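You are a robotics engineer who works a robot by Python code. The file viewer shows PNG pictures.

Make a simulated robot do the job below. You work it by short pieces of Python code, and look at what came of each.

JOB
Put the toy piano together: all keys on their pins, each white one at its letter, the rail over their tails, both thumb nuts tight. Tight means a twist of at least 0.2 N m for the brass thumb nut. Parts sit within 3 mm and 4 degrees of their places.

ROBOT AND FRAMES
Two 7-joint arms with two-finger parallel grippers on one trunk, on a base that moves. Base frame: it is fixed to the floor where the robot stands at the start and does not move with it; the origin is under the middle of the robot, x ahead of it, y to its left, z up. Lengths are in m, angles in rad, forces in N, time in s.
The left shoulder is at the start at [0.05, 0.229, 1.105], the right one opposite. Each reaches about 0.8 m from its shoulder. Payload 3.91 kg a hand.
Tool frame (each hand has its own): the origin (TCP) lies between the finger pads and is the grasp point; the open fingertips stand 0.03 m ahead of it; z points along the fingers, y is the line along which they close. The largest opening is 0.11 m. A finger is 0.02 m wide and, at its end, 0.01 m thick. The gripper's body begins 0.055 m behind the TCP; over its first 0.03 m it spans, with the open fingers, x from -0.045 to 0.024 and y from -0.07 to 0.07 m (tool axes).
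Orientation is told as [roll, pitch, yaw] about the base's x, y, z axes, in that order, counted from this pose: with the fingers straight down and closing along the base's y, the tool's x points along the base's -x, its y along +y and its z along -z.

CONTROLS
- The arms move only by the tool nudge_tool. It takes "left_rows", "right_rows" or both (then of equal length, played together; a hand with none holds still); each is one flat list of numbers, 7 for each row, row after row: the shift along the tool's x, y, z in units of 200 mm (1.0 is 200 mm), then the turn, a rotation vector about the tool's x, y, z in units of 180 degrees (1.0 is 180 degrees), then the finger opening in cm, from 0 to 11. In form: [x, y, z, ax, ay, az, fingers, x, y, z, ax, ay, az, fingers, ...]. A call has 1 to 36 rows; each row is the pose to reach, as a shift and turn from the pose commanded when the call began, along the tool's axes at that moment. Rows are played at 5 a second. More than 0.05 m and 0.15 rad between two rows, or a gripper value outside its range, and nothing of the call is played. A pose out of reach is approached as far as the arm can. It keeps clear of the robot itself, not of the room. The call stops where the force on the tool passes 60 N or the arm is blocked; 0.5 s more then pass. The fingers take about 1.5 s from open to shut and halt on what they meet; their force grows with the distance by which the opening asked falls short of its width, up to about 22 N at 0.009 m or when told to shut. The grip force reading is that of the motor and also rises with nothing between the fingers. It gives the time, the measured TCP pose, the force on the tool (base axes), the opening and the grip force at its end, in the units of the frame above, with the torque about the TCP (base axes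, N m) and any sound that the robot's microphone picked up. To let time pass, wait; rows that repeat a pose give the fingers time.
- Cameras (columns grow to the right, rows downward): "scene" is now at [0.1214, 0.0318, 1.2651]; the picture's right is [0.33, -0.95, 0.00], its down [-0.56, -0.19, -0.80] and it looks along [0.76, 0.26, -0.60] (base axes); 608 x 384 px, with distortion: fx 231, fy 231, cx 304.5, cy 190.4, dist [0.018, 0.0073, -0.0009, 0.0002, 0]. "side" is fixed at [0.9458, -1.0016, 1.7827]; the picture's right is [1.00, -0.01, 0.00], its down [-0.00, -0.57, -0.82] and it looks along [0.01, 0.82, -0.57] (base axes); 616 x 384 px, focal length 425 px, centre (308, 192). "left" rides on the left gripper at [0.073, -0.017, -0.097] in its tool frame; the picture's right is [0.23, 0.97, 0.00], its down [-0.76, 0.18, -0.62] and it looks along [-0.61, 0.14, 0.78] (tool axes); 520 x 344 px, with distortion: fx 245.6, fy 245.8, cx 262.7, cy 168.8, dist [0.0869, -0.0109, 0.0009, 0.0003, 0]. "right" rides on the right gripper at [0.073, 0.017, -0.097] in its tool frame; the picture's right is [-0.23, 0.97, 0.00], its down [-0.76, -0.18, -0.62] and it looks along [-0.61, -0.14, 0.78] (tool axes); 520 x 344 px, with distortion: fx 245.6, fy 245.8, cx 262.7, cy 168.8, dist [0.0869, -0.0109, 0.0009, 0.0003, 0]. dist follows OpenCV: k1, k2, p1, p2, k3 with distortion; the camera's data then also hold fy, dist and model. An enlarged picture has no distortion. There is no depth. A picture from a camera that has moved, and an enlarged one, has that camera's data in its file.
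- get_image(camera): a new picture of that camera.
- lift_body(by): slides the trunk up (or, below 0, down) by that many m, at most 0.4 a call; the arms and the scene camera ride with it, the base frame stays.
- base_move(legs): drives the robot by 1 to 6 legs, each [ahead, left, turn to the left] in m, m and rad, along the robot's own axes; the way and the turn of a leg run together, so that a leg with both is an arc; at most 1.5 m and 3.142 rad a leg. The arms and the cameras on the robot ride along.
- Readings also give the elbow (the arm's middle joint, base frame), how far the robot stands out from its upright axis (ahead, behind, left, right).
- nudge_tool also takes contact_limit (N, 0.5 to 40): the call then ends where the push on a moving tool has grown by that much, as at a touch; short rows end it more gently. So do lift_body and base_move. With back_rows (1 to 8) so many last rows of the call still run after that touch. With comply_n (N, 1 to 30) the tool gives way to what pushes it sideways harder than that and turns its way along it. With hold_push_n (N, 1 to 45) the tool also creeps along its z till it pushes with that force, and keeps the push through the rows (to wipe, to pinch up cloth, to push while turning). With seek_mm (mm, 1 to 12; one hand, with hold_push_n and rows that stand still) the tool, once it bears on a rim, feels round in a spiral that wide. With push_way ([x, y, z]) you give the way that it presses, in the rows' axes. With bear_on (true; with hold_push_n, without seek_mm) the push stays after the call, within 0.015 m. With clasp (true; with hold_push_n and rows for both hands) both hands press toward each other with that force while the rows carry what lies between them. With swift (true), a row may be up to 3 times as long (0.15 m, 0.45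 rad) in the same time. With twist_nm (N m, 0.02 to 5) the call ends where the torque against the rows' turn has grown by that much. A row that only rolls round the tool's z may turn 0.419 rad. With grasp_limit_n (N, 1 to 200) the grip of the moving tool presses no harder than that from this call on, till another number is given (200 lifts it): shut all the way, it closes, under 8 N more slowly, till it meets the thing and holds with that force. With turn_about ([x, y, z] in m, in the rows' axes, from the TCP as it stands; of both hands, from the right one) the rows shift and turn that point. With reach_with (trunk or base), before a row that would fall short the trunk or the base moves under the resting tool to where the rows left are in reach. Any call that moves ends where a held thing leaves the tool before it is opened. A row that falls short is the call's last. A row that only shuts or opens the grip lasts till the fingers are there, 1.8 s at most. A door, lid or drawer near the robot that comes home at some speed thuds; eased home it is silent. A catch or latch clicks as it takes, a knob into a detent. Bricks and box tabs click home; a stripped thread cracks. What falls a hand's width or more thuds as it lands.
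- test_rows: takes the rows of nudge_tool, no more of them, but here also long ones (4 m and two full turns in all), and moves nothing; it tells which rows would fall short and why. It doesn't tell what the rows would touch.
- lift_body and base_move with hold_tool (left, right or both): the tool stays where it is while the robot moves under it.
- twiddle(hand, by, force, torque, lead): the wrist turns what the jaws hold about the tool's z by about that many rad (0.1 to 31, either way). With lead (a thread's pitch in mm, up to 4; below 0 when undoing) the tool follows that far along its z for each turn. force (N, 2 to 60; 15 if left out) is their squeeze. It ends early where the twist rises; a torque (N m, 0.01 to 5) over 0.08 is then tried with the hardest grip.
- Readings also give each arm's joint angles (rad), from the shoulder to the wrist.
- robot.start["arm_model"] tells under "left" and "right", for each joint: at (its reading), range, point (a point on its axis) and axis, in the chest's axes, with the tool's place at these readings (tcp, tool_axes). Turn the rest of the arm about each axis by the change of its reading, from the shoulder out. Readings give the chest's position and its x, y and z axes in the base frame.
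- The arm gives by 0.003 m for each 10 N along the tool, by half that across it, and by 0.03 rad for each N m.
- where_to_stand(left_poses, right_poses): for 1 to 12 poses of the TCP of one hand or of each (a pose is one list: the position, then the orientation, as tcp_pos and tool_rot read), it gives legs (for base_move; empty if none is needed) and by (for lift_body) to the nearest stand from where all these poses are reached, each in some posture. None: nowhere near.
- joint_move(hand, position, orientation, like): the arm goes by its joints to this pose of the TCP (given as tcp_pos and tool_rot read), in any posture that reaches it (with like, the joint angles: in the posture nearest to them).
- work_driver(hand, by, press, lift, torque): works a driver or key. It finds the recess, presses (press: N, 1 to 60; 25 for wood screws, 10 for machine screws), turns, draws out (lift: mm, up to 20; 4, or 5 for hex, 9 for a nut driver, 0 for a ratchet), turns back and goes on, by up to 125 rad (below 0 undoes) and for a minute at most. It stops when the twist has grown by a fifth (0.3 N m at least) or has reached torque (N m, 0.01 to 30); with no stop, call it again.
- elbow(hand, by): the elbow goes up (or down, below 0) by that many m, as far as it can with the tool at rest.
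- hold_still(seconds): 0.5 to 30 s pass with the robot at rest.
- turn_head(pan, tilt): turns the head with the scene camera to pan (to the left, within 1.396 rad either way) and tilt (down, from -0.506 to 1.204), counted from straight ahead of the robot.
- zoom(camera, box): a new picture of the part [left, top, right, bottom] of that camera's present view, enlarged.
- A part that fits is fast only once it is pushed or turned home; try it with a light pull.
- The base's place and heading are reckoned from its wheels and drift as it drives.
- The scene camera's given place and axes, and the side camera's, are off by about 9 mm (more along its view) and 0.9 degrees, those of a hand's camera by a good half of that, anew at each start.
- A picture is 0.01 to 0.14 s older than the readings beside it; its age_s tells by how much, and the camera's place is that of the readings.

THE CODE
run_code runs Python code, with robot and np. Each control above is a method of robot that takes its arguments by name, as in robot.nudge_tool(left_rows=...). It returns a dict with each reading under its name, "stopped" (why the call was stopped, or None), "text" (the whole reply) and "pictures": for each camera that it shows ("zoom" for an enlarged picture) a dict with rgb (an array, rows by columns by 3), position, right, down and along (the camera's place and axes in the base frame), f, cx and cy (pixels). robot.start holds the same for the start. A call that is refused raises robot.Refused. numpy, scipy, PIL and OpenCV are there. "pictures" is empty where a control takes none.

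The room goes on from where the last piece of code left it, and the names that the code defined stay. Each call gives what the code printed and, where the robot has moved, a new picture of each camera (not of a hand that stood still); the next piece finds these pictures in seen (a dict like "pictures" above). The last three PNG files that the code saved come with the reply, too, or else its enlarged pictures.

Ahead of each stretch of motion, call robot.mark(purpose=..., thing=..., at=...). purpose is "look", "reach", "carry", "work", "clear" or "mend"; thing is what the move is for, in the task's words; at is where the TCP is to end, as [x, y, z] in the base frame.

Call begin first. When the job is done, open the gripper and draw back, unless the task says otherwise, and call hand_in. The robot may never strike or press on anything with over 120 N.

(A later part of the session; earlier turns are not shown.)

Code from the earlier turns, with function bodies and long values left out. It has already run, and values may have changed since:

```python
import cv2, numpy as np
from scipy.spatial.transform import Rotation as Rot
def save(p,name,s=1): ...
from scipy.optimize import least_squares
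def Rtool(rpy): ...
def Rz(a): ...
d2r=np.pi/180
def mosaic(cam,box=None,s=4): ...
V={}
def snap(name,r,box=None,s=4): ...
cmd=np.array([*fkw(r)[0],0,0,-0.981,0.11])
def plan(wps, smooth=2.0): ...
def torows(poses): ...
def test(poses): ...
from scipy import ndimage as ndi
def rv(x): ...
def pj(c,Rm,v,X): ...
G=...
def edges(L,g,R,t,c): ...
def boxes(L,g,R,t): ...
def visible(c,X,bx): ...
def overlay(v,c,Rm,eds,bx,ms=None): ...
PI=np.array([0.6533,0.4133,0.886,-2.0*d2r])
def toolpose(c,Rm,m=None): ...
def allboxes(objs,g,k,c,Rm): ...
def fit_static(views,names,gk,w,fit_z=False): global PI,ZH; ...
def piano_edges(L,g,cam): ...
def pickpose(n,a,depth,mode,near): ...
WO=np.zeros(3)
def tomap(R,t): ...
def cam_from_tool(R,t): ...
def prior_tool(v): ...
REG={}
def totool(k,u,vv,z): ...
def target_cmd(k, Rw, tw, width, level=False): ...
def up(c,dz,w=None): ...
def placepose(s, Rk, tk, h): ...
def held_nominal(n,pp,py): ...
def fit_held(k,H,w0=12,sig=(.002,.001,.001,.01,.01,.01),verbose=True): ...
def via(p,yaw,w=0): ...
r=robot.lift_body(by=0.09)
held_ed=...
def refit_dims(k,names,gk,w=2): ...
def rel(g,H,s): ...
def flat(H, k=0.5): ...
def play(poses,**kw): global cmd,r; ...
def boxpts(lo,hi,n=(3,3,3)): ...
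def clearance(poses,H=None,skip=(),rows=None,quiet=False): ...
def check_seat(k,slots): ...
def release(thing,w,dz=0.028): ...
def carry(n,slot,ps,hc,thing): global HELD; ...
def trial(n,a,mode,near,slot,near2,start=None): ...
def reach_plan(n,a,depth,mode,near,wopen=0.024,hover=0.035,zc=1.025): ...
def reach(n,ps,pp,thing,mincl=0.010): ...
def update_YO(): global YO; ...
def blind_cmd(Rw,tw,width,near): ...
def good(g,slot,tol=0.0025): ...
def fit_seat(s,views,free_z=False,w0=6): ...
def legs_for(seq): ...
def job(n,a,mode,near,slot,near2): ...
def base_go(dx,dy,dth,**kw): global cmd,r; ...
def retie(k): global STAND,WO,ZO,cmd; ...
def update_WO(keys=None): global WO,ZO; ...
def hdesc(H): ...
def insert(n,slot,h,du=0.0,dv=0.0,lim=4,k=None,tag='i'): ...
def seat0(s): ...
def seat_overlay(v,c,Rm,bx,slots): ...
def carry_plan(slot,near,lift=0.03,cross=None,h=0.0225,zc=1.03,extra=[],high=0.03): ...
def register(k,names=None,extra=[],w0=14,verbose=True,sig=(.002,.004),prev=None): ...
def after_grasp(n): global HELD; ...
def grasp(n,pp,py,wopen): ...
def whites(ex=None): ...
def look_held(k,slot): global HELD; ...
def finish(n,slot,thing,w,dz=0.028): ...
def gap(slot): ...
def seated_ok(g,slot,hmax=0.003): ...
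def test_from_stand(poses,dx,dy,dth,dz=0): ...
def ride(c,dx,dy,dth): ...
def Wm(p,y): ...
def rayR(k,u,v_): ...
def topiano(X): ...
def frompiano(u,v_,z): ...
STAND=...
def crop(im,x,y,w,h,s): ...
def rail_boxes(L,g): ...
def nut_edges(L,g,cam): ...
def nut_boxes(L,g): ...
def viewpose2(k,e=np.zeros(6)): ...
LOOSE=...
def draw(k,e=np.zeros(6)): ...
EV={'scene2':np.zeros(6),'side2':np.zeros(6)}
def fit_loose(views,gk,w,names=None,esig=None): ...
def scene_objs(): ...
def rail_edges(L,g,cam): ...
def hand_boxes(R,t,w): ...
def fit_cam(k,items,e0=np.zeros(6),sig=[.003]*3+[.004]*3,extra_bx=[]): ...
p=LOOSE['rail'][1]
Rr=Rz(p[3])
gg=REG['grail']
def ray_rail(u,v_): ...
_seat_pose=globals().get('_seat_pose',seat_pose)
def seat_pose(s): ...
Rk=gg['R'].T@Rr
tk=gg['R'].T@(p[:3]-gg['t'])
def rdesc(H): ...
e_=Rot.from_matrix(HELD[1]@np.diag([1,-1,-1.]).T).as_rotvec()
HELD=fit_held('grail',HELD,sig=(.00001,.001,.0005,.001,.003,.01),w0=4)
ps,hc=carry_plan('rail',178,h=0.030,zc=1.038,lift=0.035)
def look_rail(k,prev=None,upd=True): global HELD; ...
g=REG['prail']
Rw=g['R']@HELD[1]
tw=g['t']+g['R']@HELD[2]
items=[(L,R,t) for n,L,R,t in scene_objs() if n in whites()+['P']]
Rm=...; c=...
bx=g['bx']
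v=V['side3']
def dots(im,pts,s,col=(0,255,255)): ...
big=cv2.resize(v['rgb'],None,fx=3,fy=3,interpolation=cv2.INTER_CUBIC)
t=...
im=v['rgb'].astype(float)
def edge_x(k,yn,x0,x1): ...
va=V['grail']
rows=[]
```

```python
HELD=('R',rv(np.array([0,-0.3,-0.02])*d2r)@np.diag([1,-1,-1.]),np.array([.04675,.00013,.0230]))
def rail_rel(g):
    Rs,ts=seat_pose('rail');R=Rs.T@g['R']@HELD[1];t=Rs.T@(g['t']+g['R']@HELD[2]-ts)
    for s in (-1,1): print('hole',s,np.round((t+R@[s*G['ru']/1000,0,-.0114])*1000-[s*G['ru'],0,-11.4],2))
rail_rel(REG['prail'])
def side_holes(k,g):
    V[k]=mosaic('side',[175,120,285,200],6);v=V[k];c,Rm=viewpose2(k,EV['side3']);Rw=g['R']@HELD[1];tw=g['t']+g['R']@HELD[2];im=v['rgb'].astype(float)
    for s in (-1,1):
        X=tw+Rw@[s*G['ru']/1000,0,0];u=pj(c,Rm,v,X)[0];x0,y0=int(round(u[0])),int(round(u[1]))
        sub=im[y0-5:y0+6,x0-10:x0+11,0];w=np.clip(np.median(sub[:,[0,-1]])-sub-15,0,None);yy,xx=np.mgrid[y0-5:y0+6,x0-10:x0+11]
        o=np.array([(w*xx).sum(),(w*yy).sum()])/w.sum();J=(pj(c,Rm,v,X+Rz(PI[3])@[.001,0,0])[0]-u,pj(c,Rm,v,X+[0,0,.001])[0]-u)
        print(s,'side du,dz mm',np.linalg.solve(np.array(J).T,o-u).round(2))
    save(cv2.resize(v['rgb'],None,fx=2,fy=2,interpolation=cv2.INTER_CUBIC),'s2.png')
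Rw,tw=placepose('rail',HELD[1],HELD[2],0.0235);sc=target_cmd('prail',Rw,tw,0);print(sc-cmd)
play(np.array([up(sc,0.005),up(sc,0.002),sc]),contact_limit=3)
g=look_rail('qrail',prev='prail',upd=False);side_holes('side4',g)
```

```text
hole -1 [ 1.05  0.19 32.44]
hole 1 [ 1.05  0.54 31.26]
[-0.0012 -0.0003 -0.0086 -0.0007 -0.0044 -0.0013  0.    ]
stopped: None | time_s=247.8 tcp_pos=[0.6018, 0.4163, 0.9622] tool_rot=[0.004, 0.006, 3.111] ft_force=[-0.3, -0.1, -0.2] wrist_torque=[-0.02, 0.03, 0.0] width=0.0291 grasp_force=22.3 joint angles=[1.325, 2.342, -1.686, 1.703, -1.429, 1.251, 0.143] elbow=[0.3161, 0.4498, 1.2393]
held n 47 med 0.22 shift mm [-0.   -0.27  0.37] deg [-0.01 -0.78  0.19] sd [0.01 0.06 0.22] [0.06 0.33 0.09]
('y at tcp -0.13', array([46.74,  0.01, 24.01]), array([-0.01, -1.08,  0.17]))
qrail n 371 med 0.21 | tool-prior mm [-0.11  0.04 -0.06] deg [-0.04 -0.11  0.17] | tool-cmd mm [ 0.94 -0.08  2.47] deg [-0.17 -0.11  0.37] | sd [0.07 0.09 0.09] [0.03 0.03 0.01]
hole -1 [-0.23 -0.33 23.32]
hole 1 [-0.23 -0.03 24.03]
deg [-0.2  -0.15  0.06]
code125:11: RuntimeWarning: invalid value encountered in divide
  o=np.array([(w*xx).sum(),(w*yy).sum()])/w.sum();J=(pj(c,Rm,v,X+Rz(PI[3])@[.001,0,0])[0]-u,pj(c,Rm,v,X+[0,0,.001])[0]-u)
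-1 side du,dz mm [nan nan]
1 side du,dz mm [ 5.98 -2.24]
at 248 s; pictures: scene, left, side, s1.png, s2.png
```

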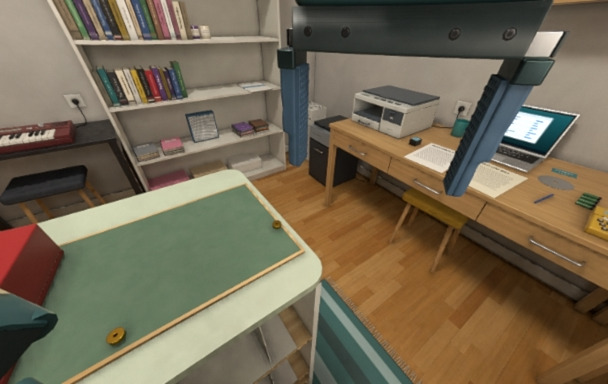

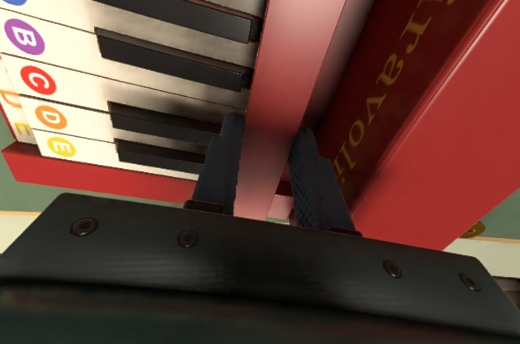

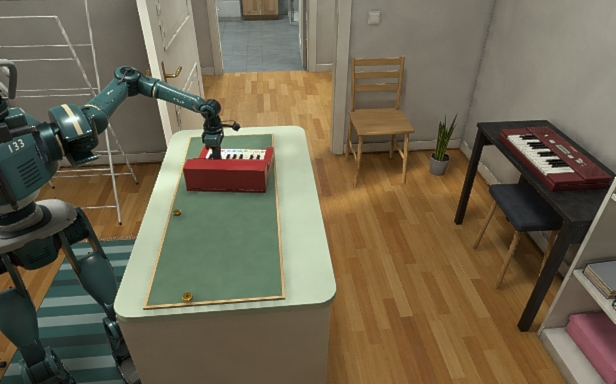

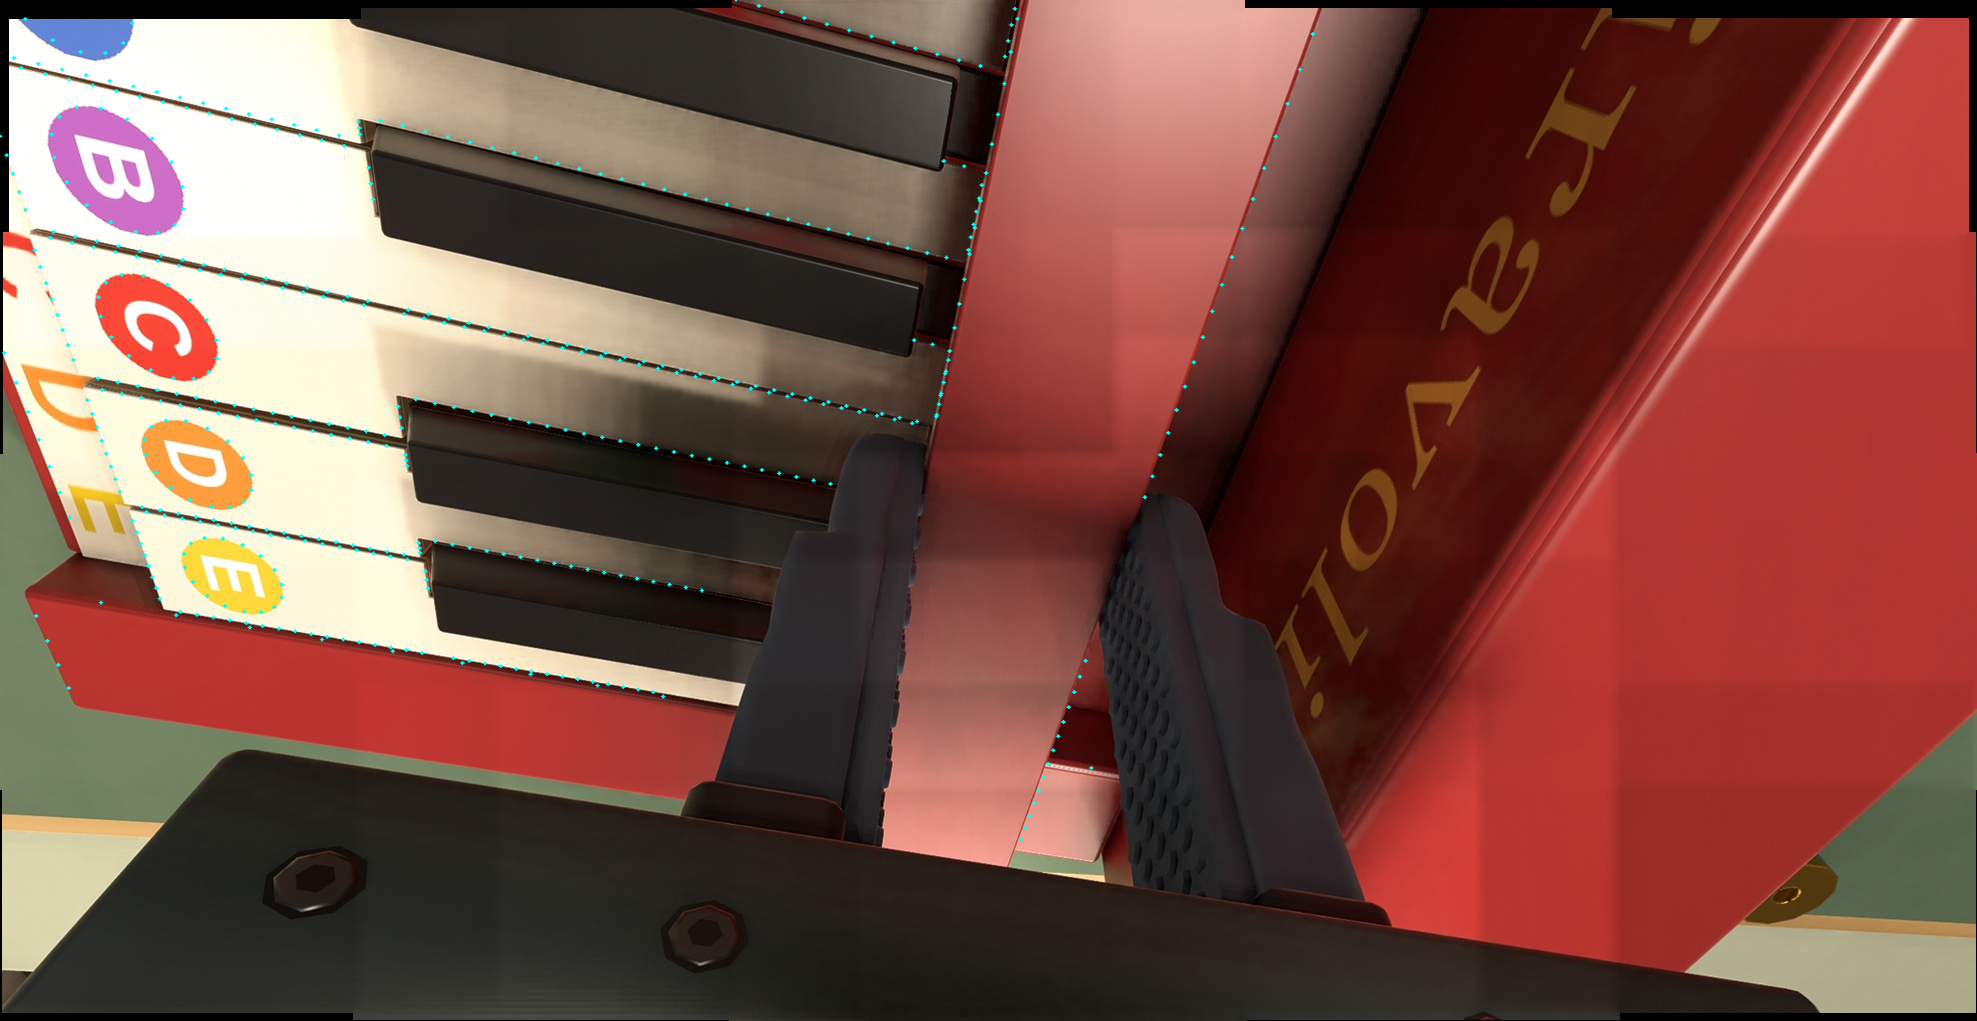

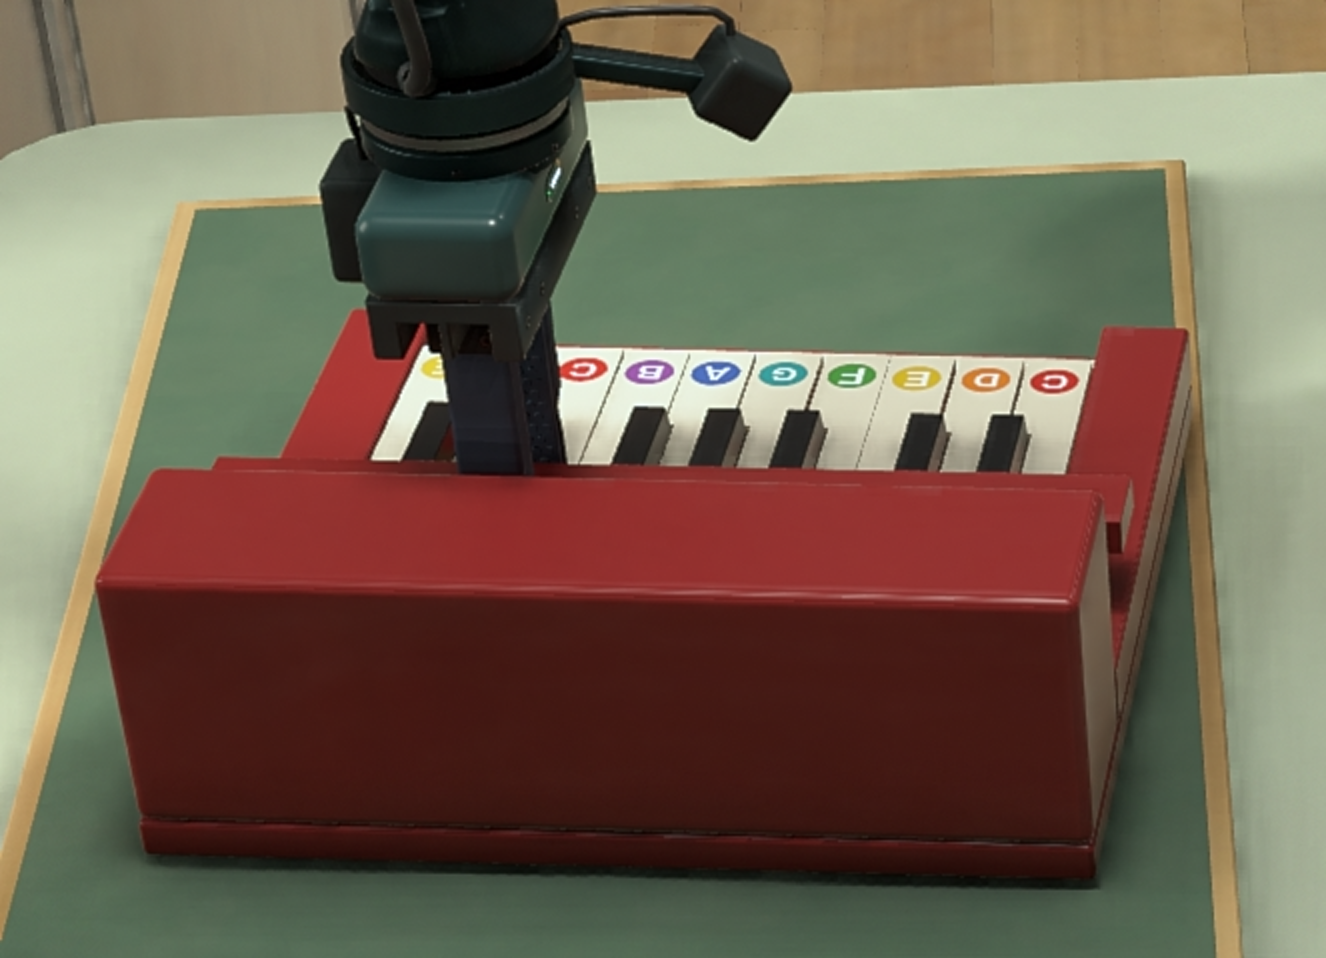

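```python
sc=cmd.copy();sc[:3]+=Rz(PI[3]-WO[2])@np.array([.00015,.00015,0]);sc[2]-=0.0230
hs=[0.021,0.018,0.015,0.011,0.007,0.003,0]
clearance(np.array([up(sc,x) for x in hs]))
play(np.array([up(sc,x) for x in hs]),contact_limit=4)
g=look_rail('irail',prev='qrail',upd=False)
V['side5']=mosaic('side',[175,120,285,200],6);save(cv2.resize(V['side5']['rgb'],None,fx=2,fy=2,interpolation=cv2.INTER_CUBIC),'s2.png')
```

```text
1:17 2:14finger-C#2 3:13finger-C#2 4:11finger-C#2 5:10finger-B1 6:6finger-B1 7:3finger-C2
stopped: None | time_s=249.5 tcp_pos=[0.6021, 0.4169, 0.94] tool_rot=[0.005, 0.005, 3.109] ft_force=[0.8, 0.3, 0.6] wrist_torque=[0.02, 0.13, -0.01] width=0.0291 grasp_force=21.9 joint angles=[1.365, 2.32, -1.766, 1.688, -1.463, 1.206, 0.148] elbow=[0.319, 0.4483, 1.2359]
held n 48 med 0.32 shift mm [-0.   -0.33  0.5 ] deg [-0.01 -0.8   0.28] sd [0.01 0.07 0.22] [0.06 0.33 0.09]
('y at tcp -0.18', array([46.74,  0.03, 24.15]), array([-0.01, -1.1 ,  0.26]))
irail n 301 med 0.18 | tool-prior mm [-0.08 -0.28  0.75] deg [-0.01 -0.02  0.14] | tool-cmd mm [ 0.66 -0.2   3.47] deg [-0.2  -0.03  0.37] | sd [0.05 0.07 0.07] [0.02 0.03 0.01]
hole -1 [-0.41 -0.33  1.44]
hole 1 [-0.41 -0.05  1.79]
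deg [-0.24 -0.08  0.06]
at 249 s; pictures: scene, left, side, s1.png, s2.png
```

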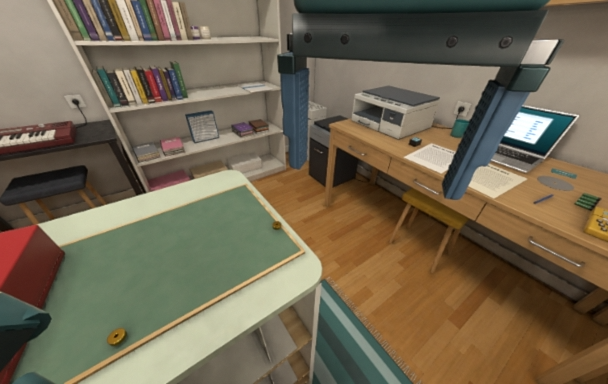

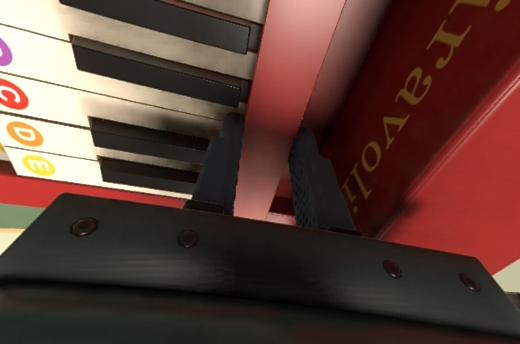

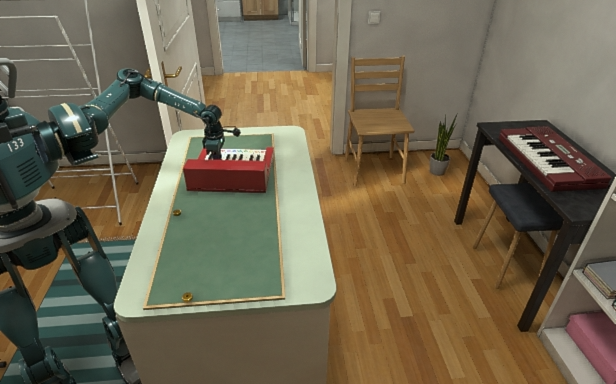

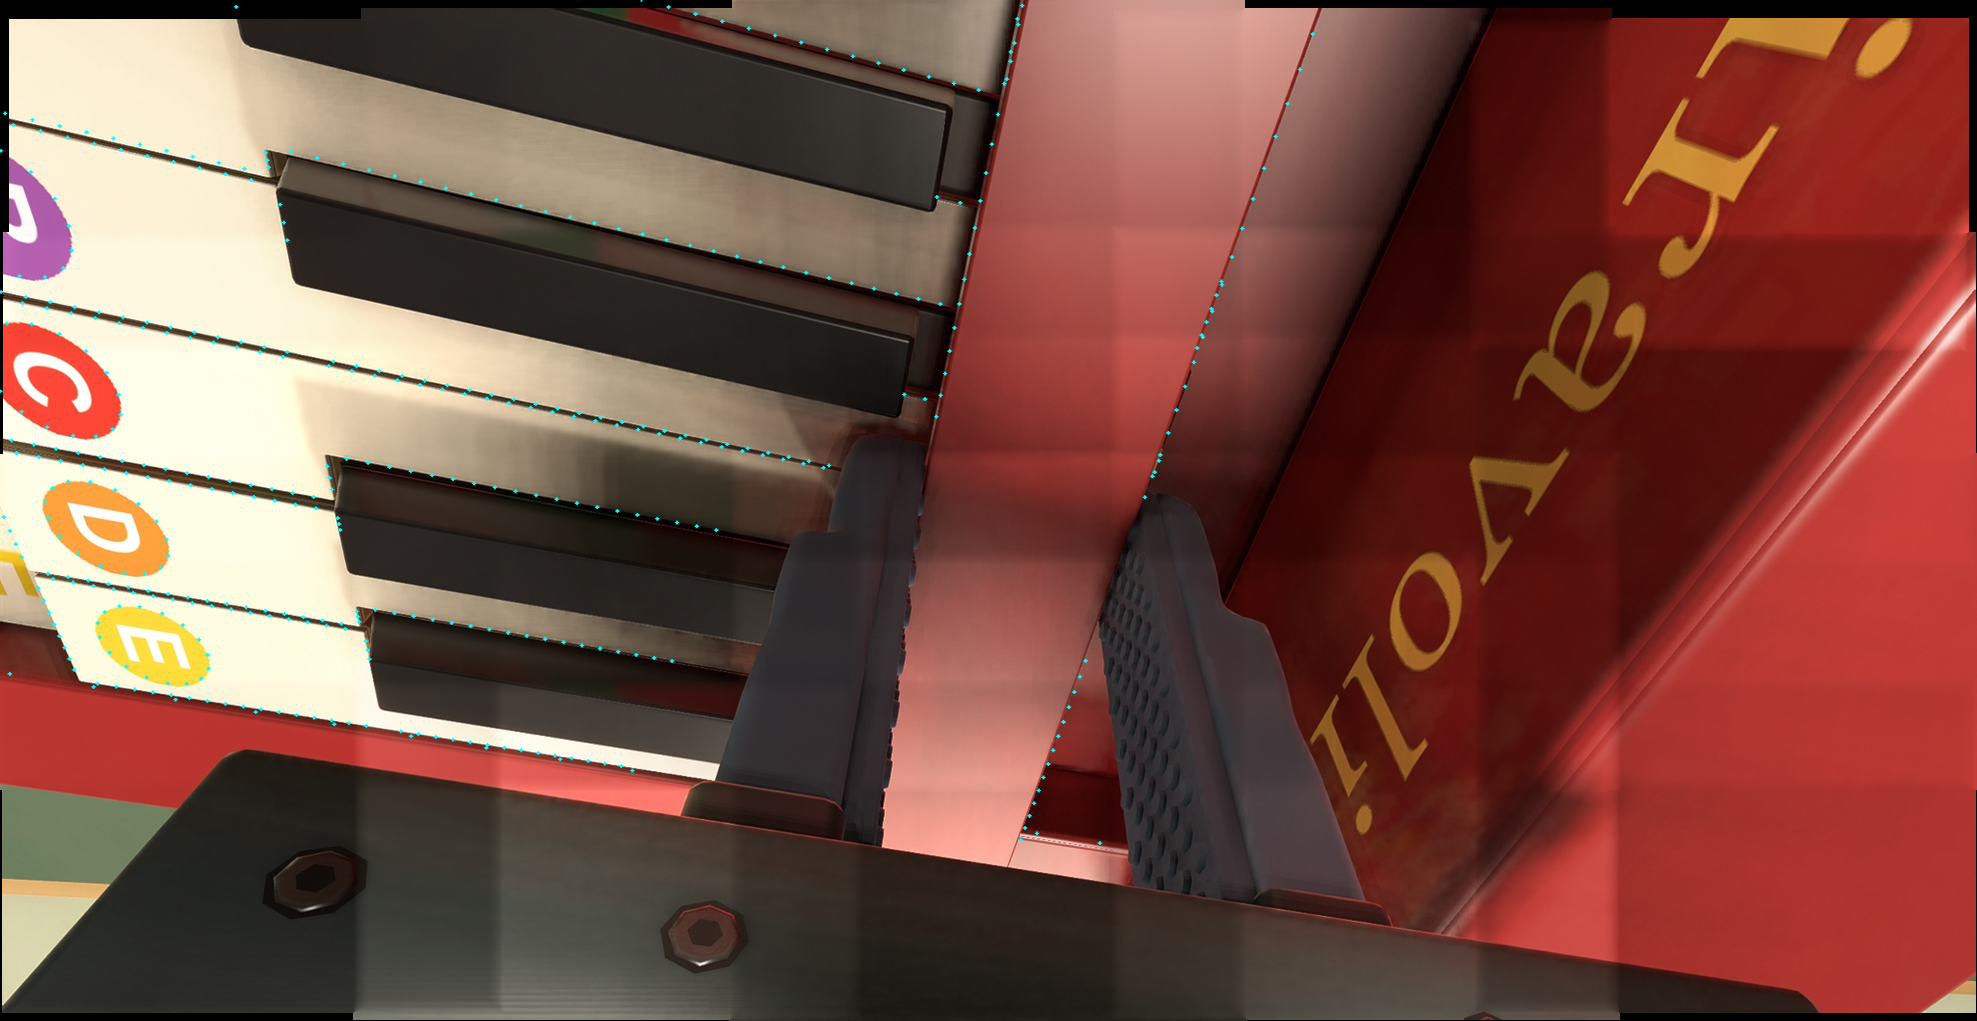

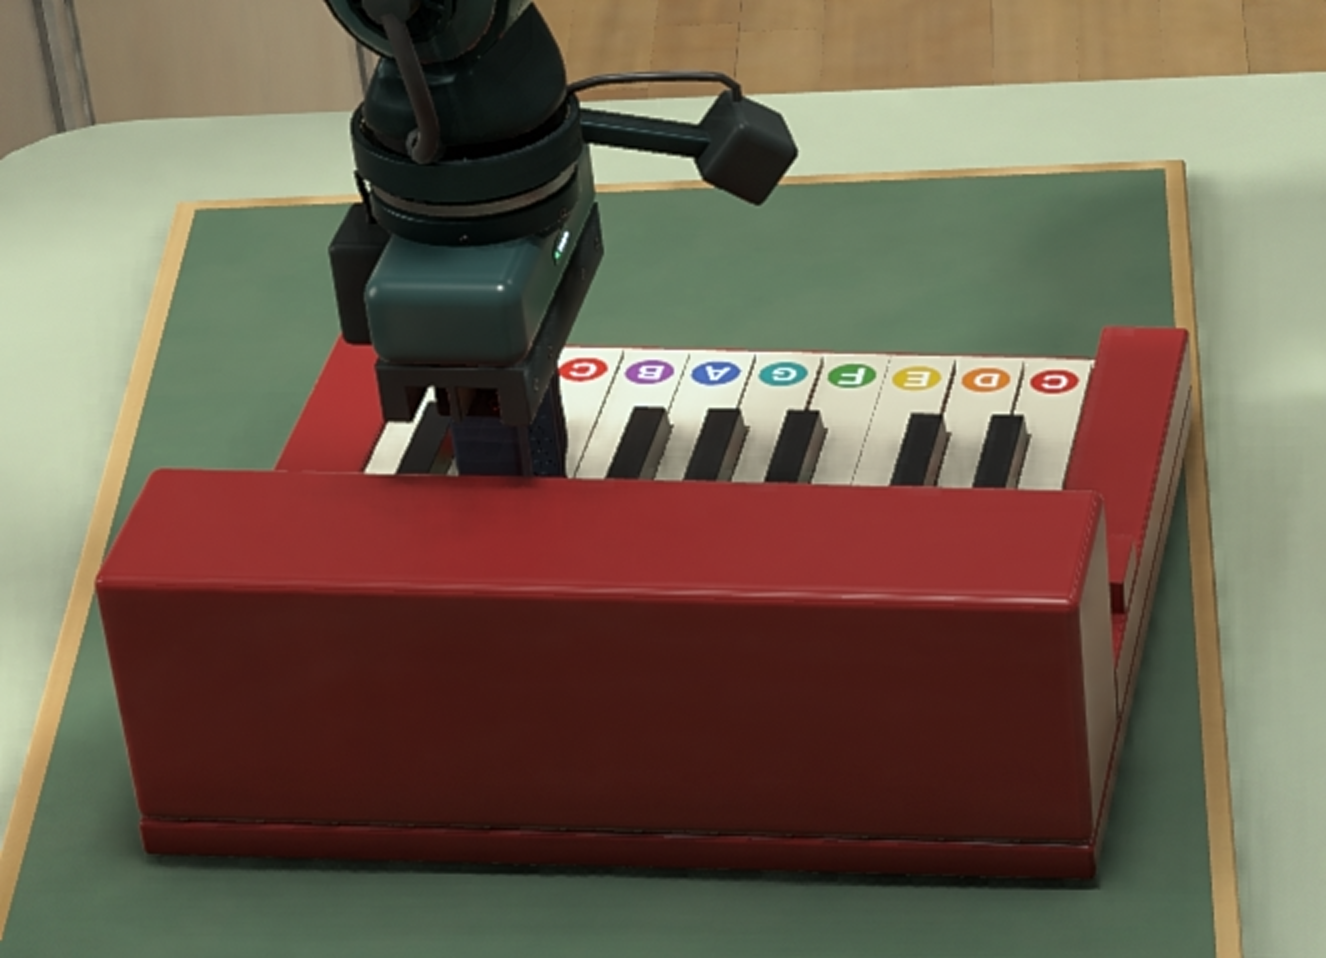

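```python
release('rail',0.036,0.040)
Rs,ts=seat_pose('rail');LOOSE['rail']=['R',np.r_[ts,PI[3]]]
v=snap('rrail',r,[0,0,520,260],4);g=register('rrail',names=['P']+whites(),prev='irail',w0=10);STAND+=['prail','rrail']
save(overlay(v,g['c'],g['Rm'],[edges('R',G,Rs,ts,g['c'])],g['bx']),'s1.png')
V['side6']=mosaic('side',[175,120,285,200],6);save(cv2.resize(V['side6']['rgb'],None,fx=2,fy=2,interpolation=cv2.INTER_CUBIC),'s2.png')
```

```text
stopped: None | time_s=250.9 tcp_pos=[0.6004, 0.4163, 0.9799] tool_rot=[0.001, 0.007, 3.11] ft_force=[-0.7, 0.5, -0.2] wrist_torque=[-0.01, 0.0, -0.01] width=0.0362 grasp_force=0.1 joint angles=[1.33, 2.36, -1.641, 1.714, -1.429, 1.304, 0.143] elbow=[0.3109, 0.4483, 1.2454]
rrail n 399 med 0.26 | tool-prior mm [-1.12 -0.24  0.6 ] deg [-0.18 -0.49  0.2 ] | tool-cmd mm [-1.1  -0.48  4.05] deg [-0.35 -0.51  0.44] | sd [0.08 0.12 0.08] [0.03 0.03 0.01]
at 251 s; pictures: scene, left, side, s1.png, s2.png
```

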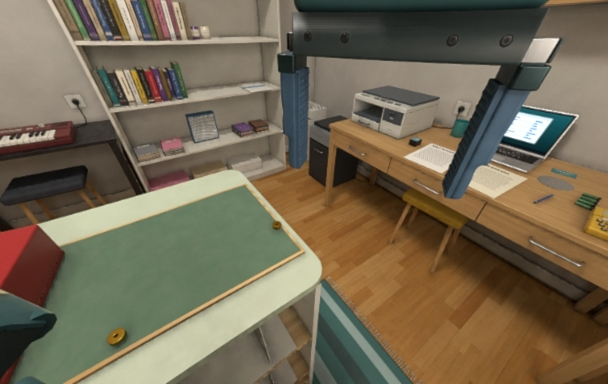

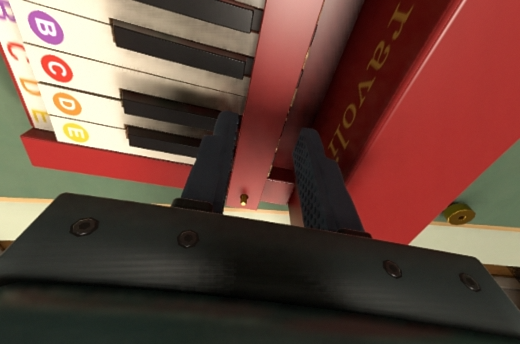

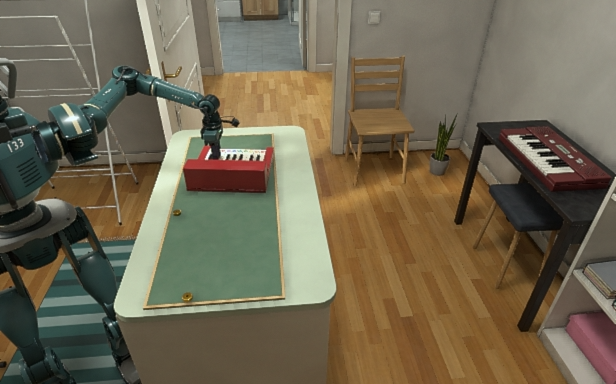

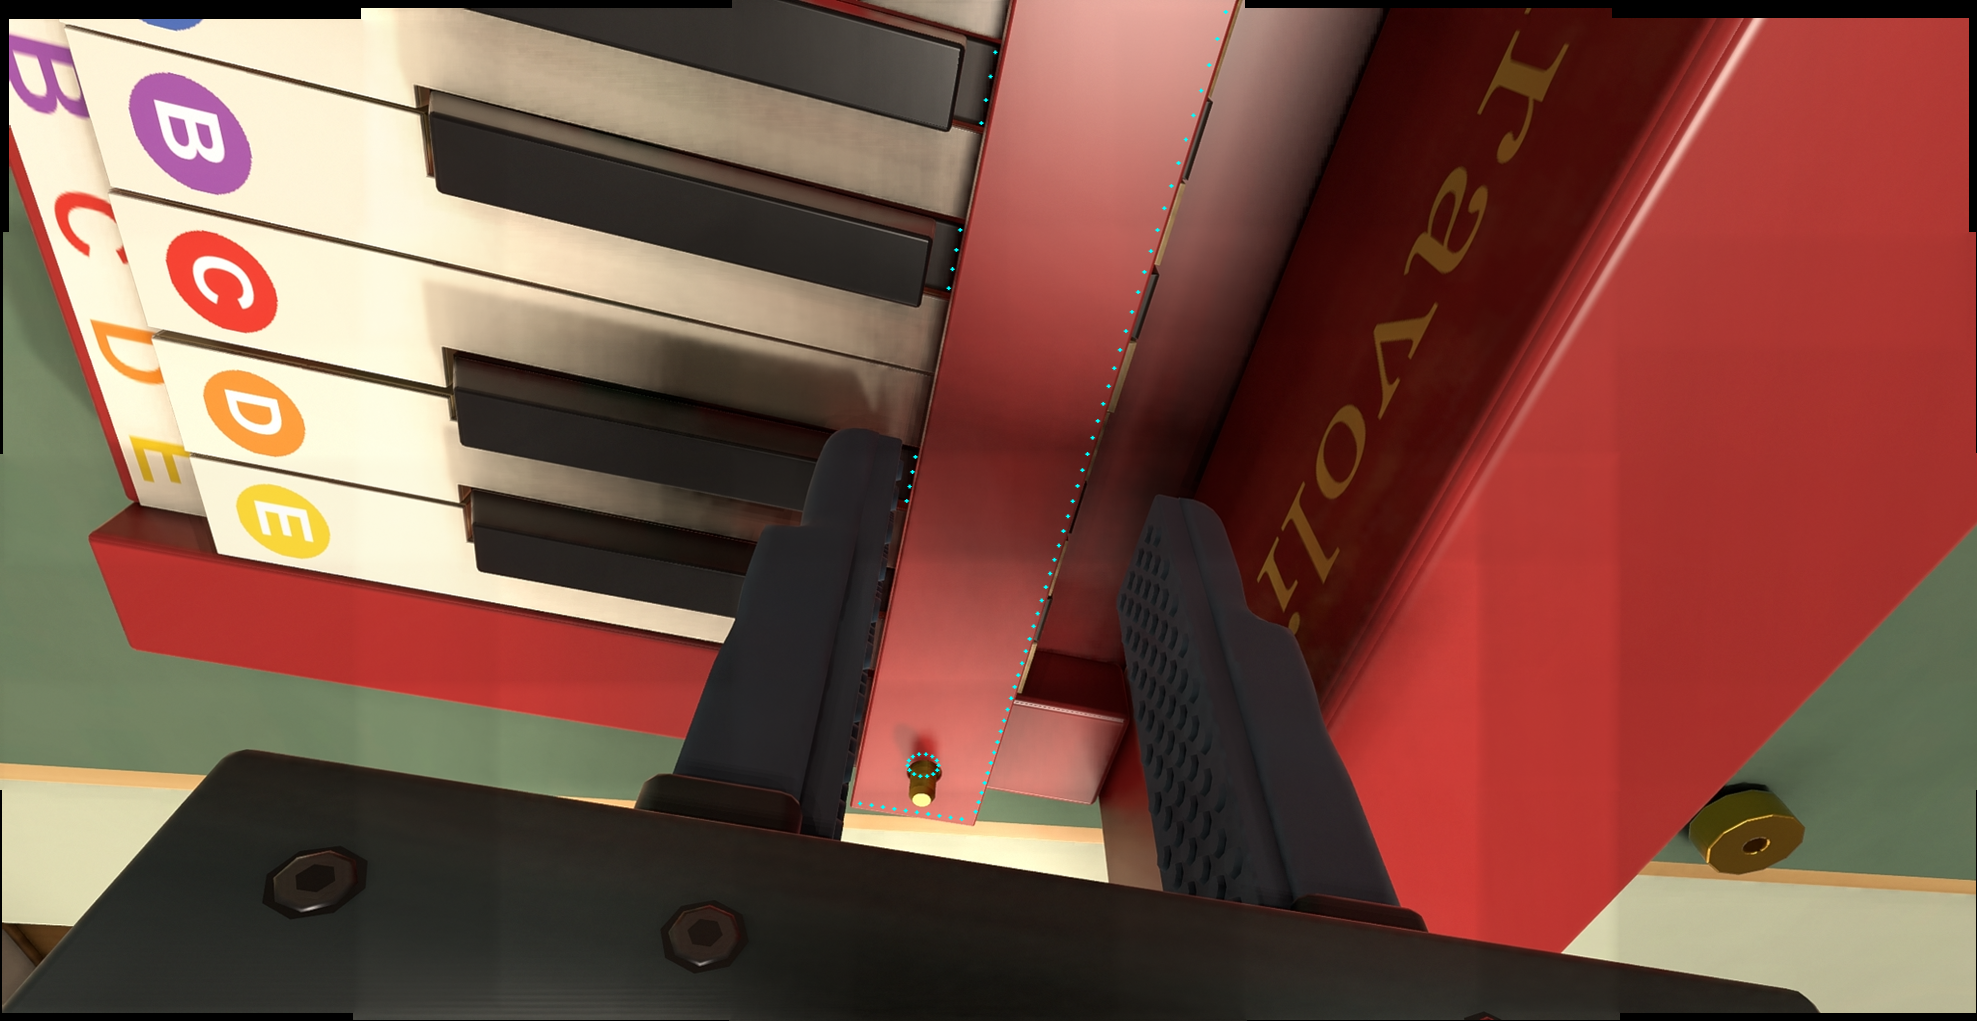

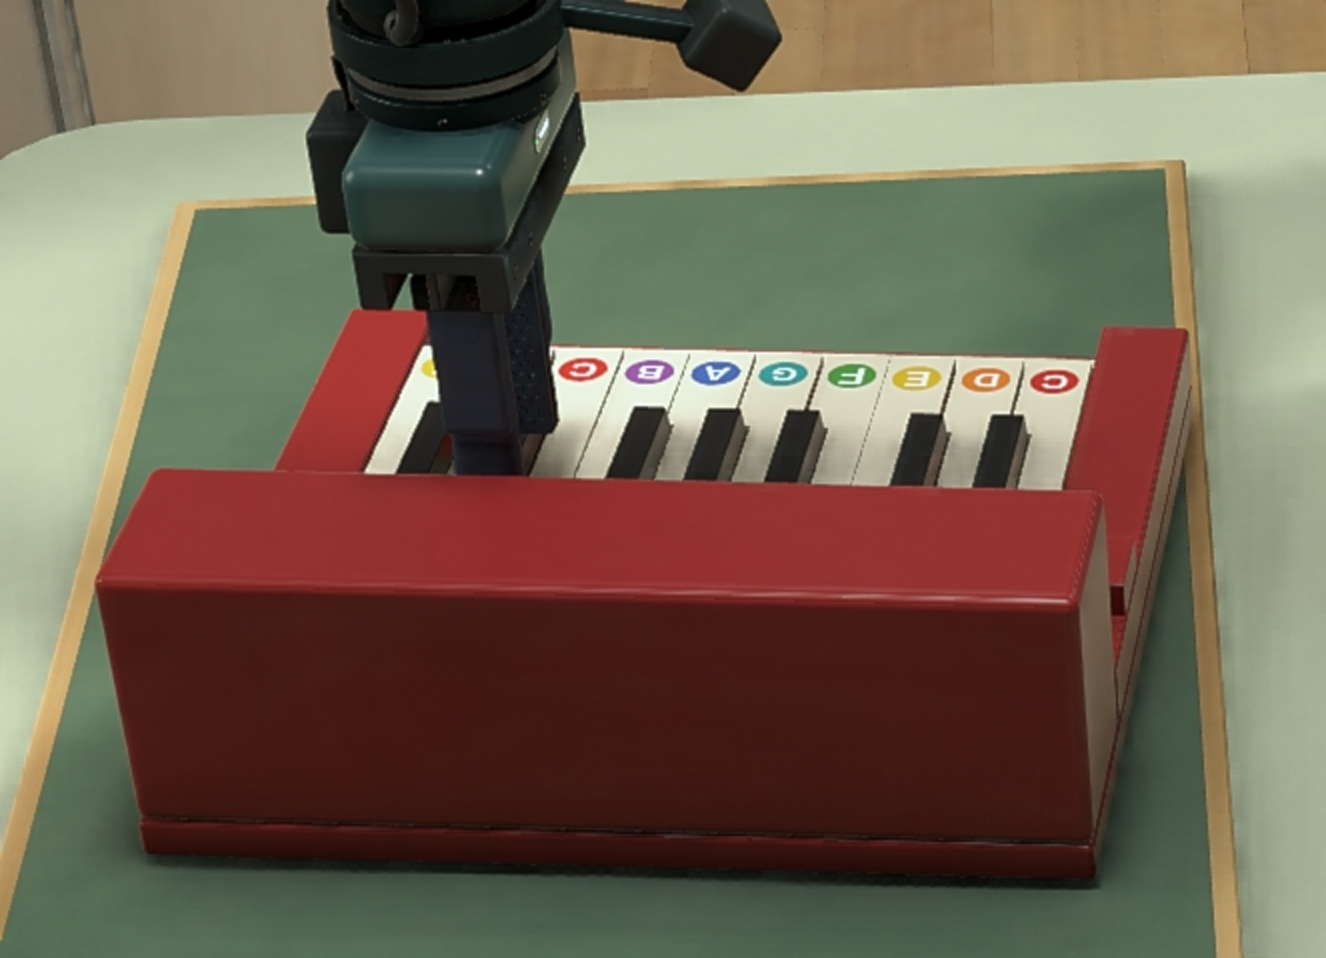

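```python
def studtop(k,s,z=38.7):
    v=V[k];g=REG[k];X=frompiano(s*G['su'],0,z);u=pj(g['c'],g['Rm'],v,X)[0];h,w=v['rgb'].shape[:2]
    if not(40<u[0]<w-40 and 36<u[1]<h-40) or not visible(g['c'],X[None],g['bx'])[0] or (X-g['c'])@g['Rm'][:,2]<0: return None
    x0,y0=int(u[0]),int(u[1]);sub=v['rgb'][y0-34:y0+35,x0-34:x0+35].astype(float);col=np.median(sub[31:38,31:38].reshape(-1,3),0)
    m=np.linalg.norm(sub-col,axis=2)<32;lab,_=ndi.label(m);m=lab==lab[34,34]
    if lab[34,34]==0: return None
    yy,xx=np.nonzero(m);return np.array([xx.mean()+x0-34,yy.mean()+y0-34]),m.sum(),sub.astype(np.uint8),u
tiles=[];STUD={}
for s in (-1,1):
    obs=[]
    for k in REG:
        if k[0] in 'pirjq' and k!='p1':
            o=studtop(k,s)
            if o is not None: obs.append((k,o[0]));tiles.append(cv2.resize(o[2],(207,207)));print(s,k,o[1],np.round(o[0]-o[3],1))
    f=lambda x:np.concatenate([pj(REG[k]['c'],REG[k]['Rm'],V[k],frompiano(*x))[0]-u for k,u in obs])
    o=least_squares(f,[s*133.4,0,38.7],loss='soft_l1');print(s,o.x,np.round(f(o.x),1),np.sqrt(np.diag(np.linalg.inv(o.jac.T@o.jac))));STUD[s]=o.x
while len(tiles)%6: tiles.append(np.zeros_like(tiles[0]))
save(np.vstack([np.hstack(tiles[i:i+6]) for i in range(0,len(tiles),6)]),'s1.png')
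```

```text
-1 pEb 1215 [7.6 1.5]
-1 iEb 1396 [7.9 2.6]
-1 jEb 1402 [7.9 2.2]
-1 rEb 1019 [6.3 1.8]
-1 pDb 1836 [-5.   0.9]
-1 iDb 2854 [-6.3 -3.1]
-1 pk6 947 [8.2 3. ]
-1 ik6 1685 [1.6 3. ]
-1 rk6 925 [6.8 1.8]
-1 pk5 655 [ 0.3 -1.9]
-1 rk5 767 [ 1.6 -5.2]
-1 rrail 6 [-0.  -0.5]
-1 [-134.55      0.1682   37.7025] [-1.4  0.3 -1.4 -1.  -1.3 -0.5 -0.4  0.2  9.1  0.5 10.2  4.1 -3.2 -1.4
  3.6 -1.7 -1.8 -0.2 -5.1 -3.5 -6.3  0.  -1.4  0.8] [0.1234 0.0559 0.2141]
1 rA 752 [-4.  -9.9]
1 pCa 1061 [-0.2  2. ]
1 iCa 1283 [-0.8  2.8]
1 rCa 849 [-0.  2.]
1 [133.4711   0.6359  36.5207] [ 1.1 -0.2 -0.1  0.2  0.8 -0.9 -0.2  0.3] [0.0752 0.0768 0.2385]
at 251 s; pictures: s1.png
```

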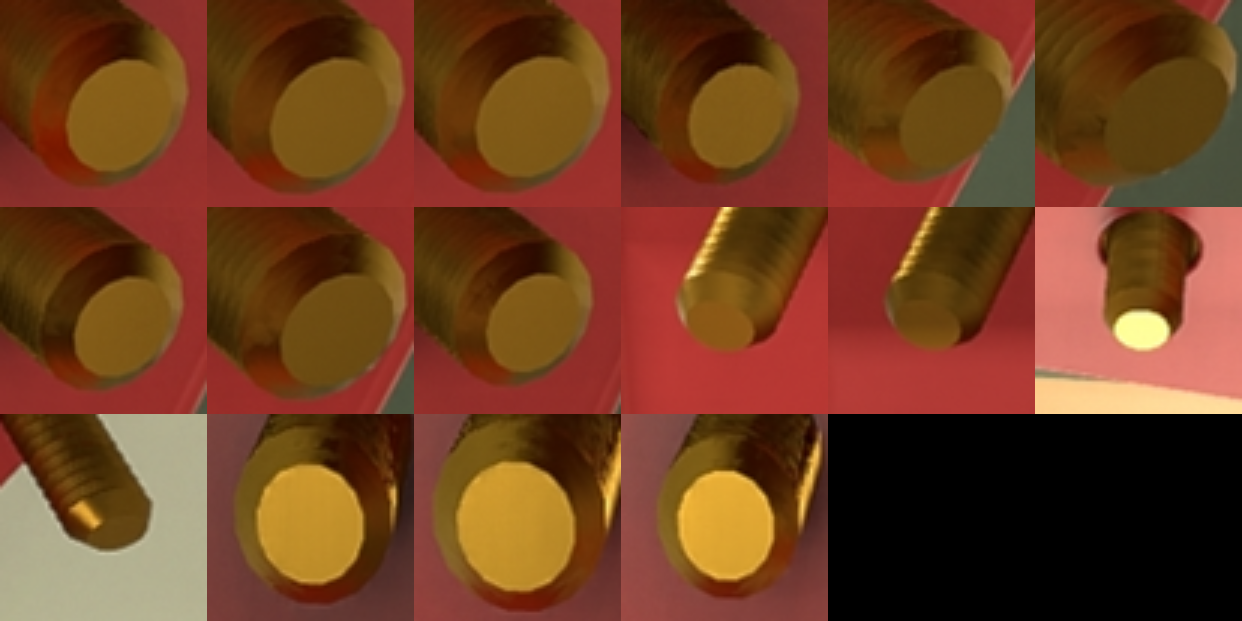

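```python
man={-1:dict(pEb=(119,115),iEb=(122,118),jEb=(121,116),rEb=(116,116),pDb=(123,117),iDb=(131,115),pk6=(122,119),ik6=(130,123),rk6=(120,116),pk5=(99,122),rk5=(99,121),rrail=(106,122)),1:dict(rA=(120,118),pCa=(103,109),iCa=(101,112),rCa=(104,110))}
for s in (-1,1):
    obs=[(k,np.floor(studtop(k,s)[3])+(np.array(t)-103)/3) for k,t in man[s].items()]
    f=lambda x:np.concatenate([pj(REG[k]['c'],REG[k]['Rm'],V[k],frompiano(*x))[0]-u for k,u in obs])
    o=least_squares(f,[s*133.4,0,38.7],loss='soft_l1');print(s,o.x,np.round(f(o.x),1),np.sqrt(np.diag(np.linalg.inv(o.jac.T@o.jac))));STUD[s]=o.x
print(r['text'])
def nutpick(n,psi):
    p=LOOSE[n][1];yaw=p[3]+np.round((psi*d2r-p[3])/(np.pi/6))*np.pi/6
    return p[:3]+[0,0,0.03-0.008],yaw/d2r
def chain(n,s,psi1,psi2,c=None):
    c=cmd if c is None else c
    pp,py=nutpick(n,psi1);hv=blind_cmd(Rtool([0,0,py*d2r]),pp+[0,0,.035],0.04,psi1)
    e=blind_cmd(Rtool([0,0,psi2*d2r]),frompiano(s*133.5,0,39+14+22),0.03,psi2)
    m=c+(hv-c)*.35;m[2]=1.03;m2=hv+(e-hv)*.6;m2[2]=1.03
    return np.array([up(c,.05),m,up(hv,.04),hv,up(hv,-.035),up(hv,.05),m2,up(e,.07),e,up(e,-.01)])
for n,s,a,b in (('n2',1,180,180),('n2',1,180,90),('n1',-1,180,180),('n1',-1,120,90),('n1',1,180,180),('n2',-1,180,180)):
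    print(n,s,a,b,robot.test_rows(left_rows=torows(chain(n,s,a,b)))['text'])
```

```text
-1 [-133.5211   -0.0157   40.312 ] [ 0.3  0.1 -0.1  0.1 -0.1  0.3 -0.1 -0.5  0.3  0.2  0.4  1.5 -0.9 -1.3
 -2.  -1.5 -0.1 -0.5 -1.4  0.2 -1.4 -0.1 -0.9 -0.2] [0.0756 0.042  0.1422]
1 [133.3695  -0.0424  40.0511] [-2.1  0.4 -0.4  0.3  0.1 -0.2 -0.3  0.2] [0.0674 0.0719 0.2502]
time_s: 250.9
left_tcp_pos: [0.6004, 0.4163, 0.9799]
left_tool_rot: [0.001, 0.007, 3.11]
left_ft_force: [-0.7, 0.5, -0.2]
left_wrist_torque: [-0.01, 0.0, -0.01]
left_width: 0.0362
left_grasp_force: 0.1
left_joint angles: [1.33, 2.36, -1.641, 1.714, -1.429, 1.304, 0.143]
left_elbow: [0.3109, 0.4483, 1.2454]
right_tcp_pos: [0.2791, -0.1618, 1.2891]
right_tool_rot: [0.0, -0.001, -0.846]
right_ft_force: [0.8, -0.1, 0.1]
right_wrist_torque: [0.01, 0.0, -0.04]
right_width: 0.1099
right_grasp_force: 0.1
right_joint angles: [2.032, 0.065, -1.093, 1.606, -1.04, 2.007, -1.365]
right_elbow: [0.1061, -0.3662, 1.3434]
left joints allow a turn about the tool's z of: [3.142, -4.538]
trunk travel left (down, up): [-0.415, 0.088]
robot x, y, heading: [0.0627, 0.03, -0.844]
stands out: [0.389, 0.295, 0.749, 0.295]
chest position: [0.0627, 0.0287, 1.1969]
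chest axes: [[0.663, -0.7486, 0.0001], [0.7486, 0.663, 0.0001], [-0.0001, 0.0, 1.0]]
head pan, tilt: [0.332, 0.639]
n2 1 180 180 every row is in reach
n2 1 180 90 every row is in reach
n1 -1 180 180 left hand would fall short: row 8, 9, 10 (row 8: joint 2, 6 at its end (1 is at the shoulder); short by 0.079 m and 0.0 rad; another posture of the arm reaches the last pose; with reach_with the robot looks for a place from which the rows are in reach)
n1 -1 120 90 left hand would fall short: row 8, 9, 10 (row 8: joint 2, 6 at its end (1 is at the shoulder); short by 0.079 m and 0.175 rad; another posture of the arm reaches the last pose; with reach_with the robot looks for a place from which the rows are in reach)
n1 1 180 180 every row is in reach
n2 -1 180 180 left hand would fall short: row 8, 9, 10 (row 8: joint 2, 6 at its end (1 is at the shoulder); short by 0.039 m and 0.0 rad; another posture of the arm reaches the last pose; with reach_with the robot looks for a place from which the rows are in reach)
at 251 s; pictures: scene, side
```

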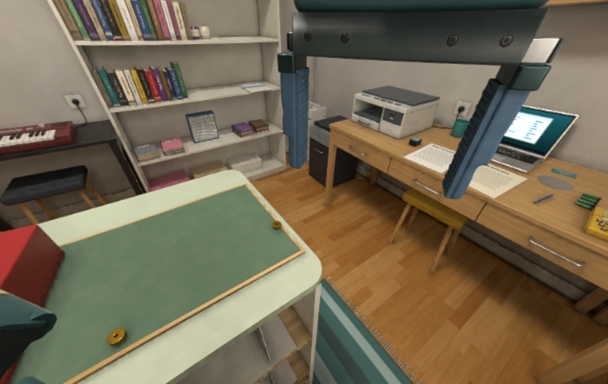

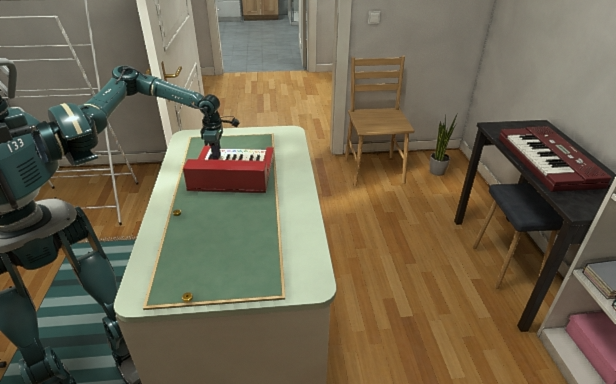

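```python
for n in ('n1','n2'): LOOSE[n][1][2]=0.8816
cmd[2]+=0.001
for k in STAND[-4:]: V[k]['cmd'][2]+=0.001
STAND.remove('rrail');update_WO(STAND[-5:])
def nut_reach_plan(n,psi,wopen=0.038):
    pp,py=nutpick(n,psi);hv=blind_cmd(Rtool([0,0,py*d2r]),pp+[0,0,.035],wopen,psi);c=cmd
    f1=np.clip((c[1]-0.40)/(c[1]-hv[1]),0.01,1);f2=np.clip((c[1]-0.24)/(c[1]-hv[1]),0,0.9)
    m1=c+(hv-c)*f1;m1[2]=1.028;m2=c+(hv-c)*f2;m2[2]=1.03
    return plan([(m1,0.03),(m2,0.042),(hv,0.042)],2.5),pp,py
ps,pp,py=nut_reach_plan('n2',180);print(pp,py)
cl=clearance(ps);t=test(ps)
if 'every row' in t['text'] and min(cl)[0]>0.010:
    robot.mark(purpose='reach',thing='thumb nut',at=[float(x) for x in pp]);play(ps)
    v=snap('hn2',r,[140,40,400,220],6);g=register('hn2',names=['n2'],sig=(.0015,.001),w0=20);save(overlay(v,g['c'],g['Rm'],g['eds'],g['bx']),'s2.png')
```

```text
WO [-0.0003  0.0028 -0.0083] ZO 0.0016 YO 0.28 res 0.85
[ 0.6246 -0.2086  0.9036] 181.42965375713626
1:10finger-P 2:10finger-P 3:8finger-P 4:21 5:28 6:29 7:31 8:60 9:96 10:105 11:97 12:88 13:80 14:71 15:63 16:53 17:34 18:28 19:28
19 rows: every row is in reach
at 251 s; pictures: scene, side
```

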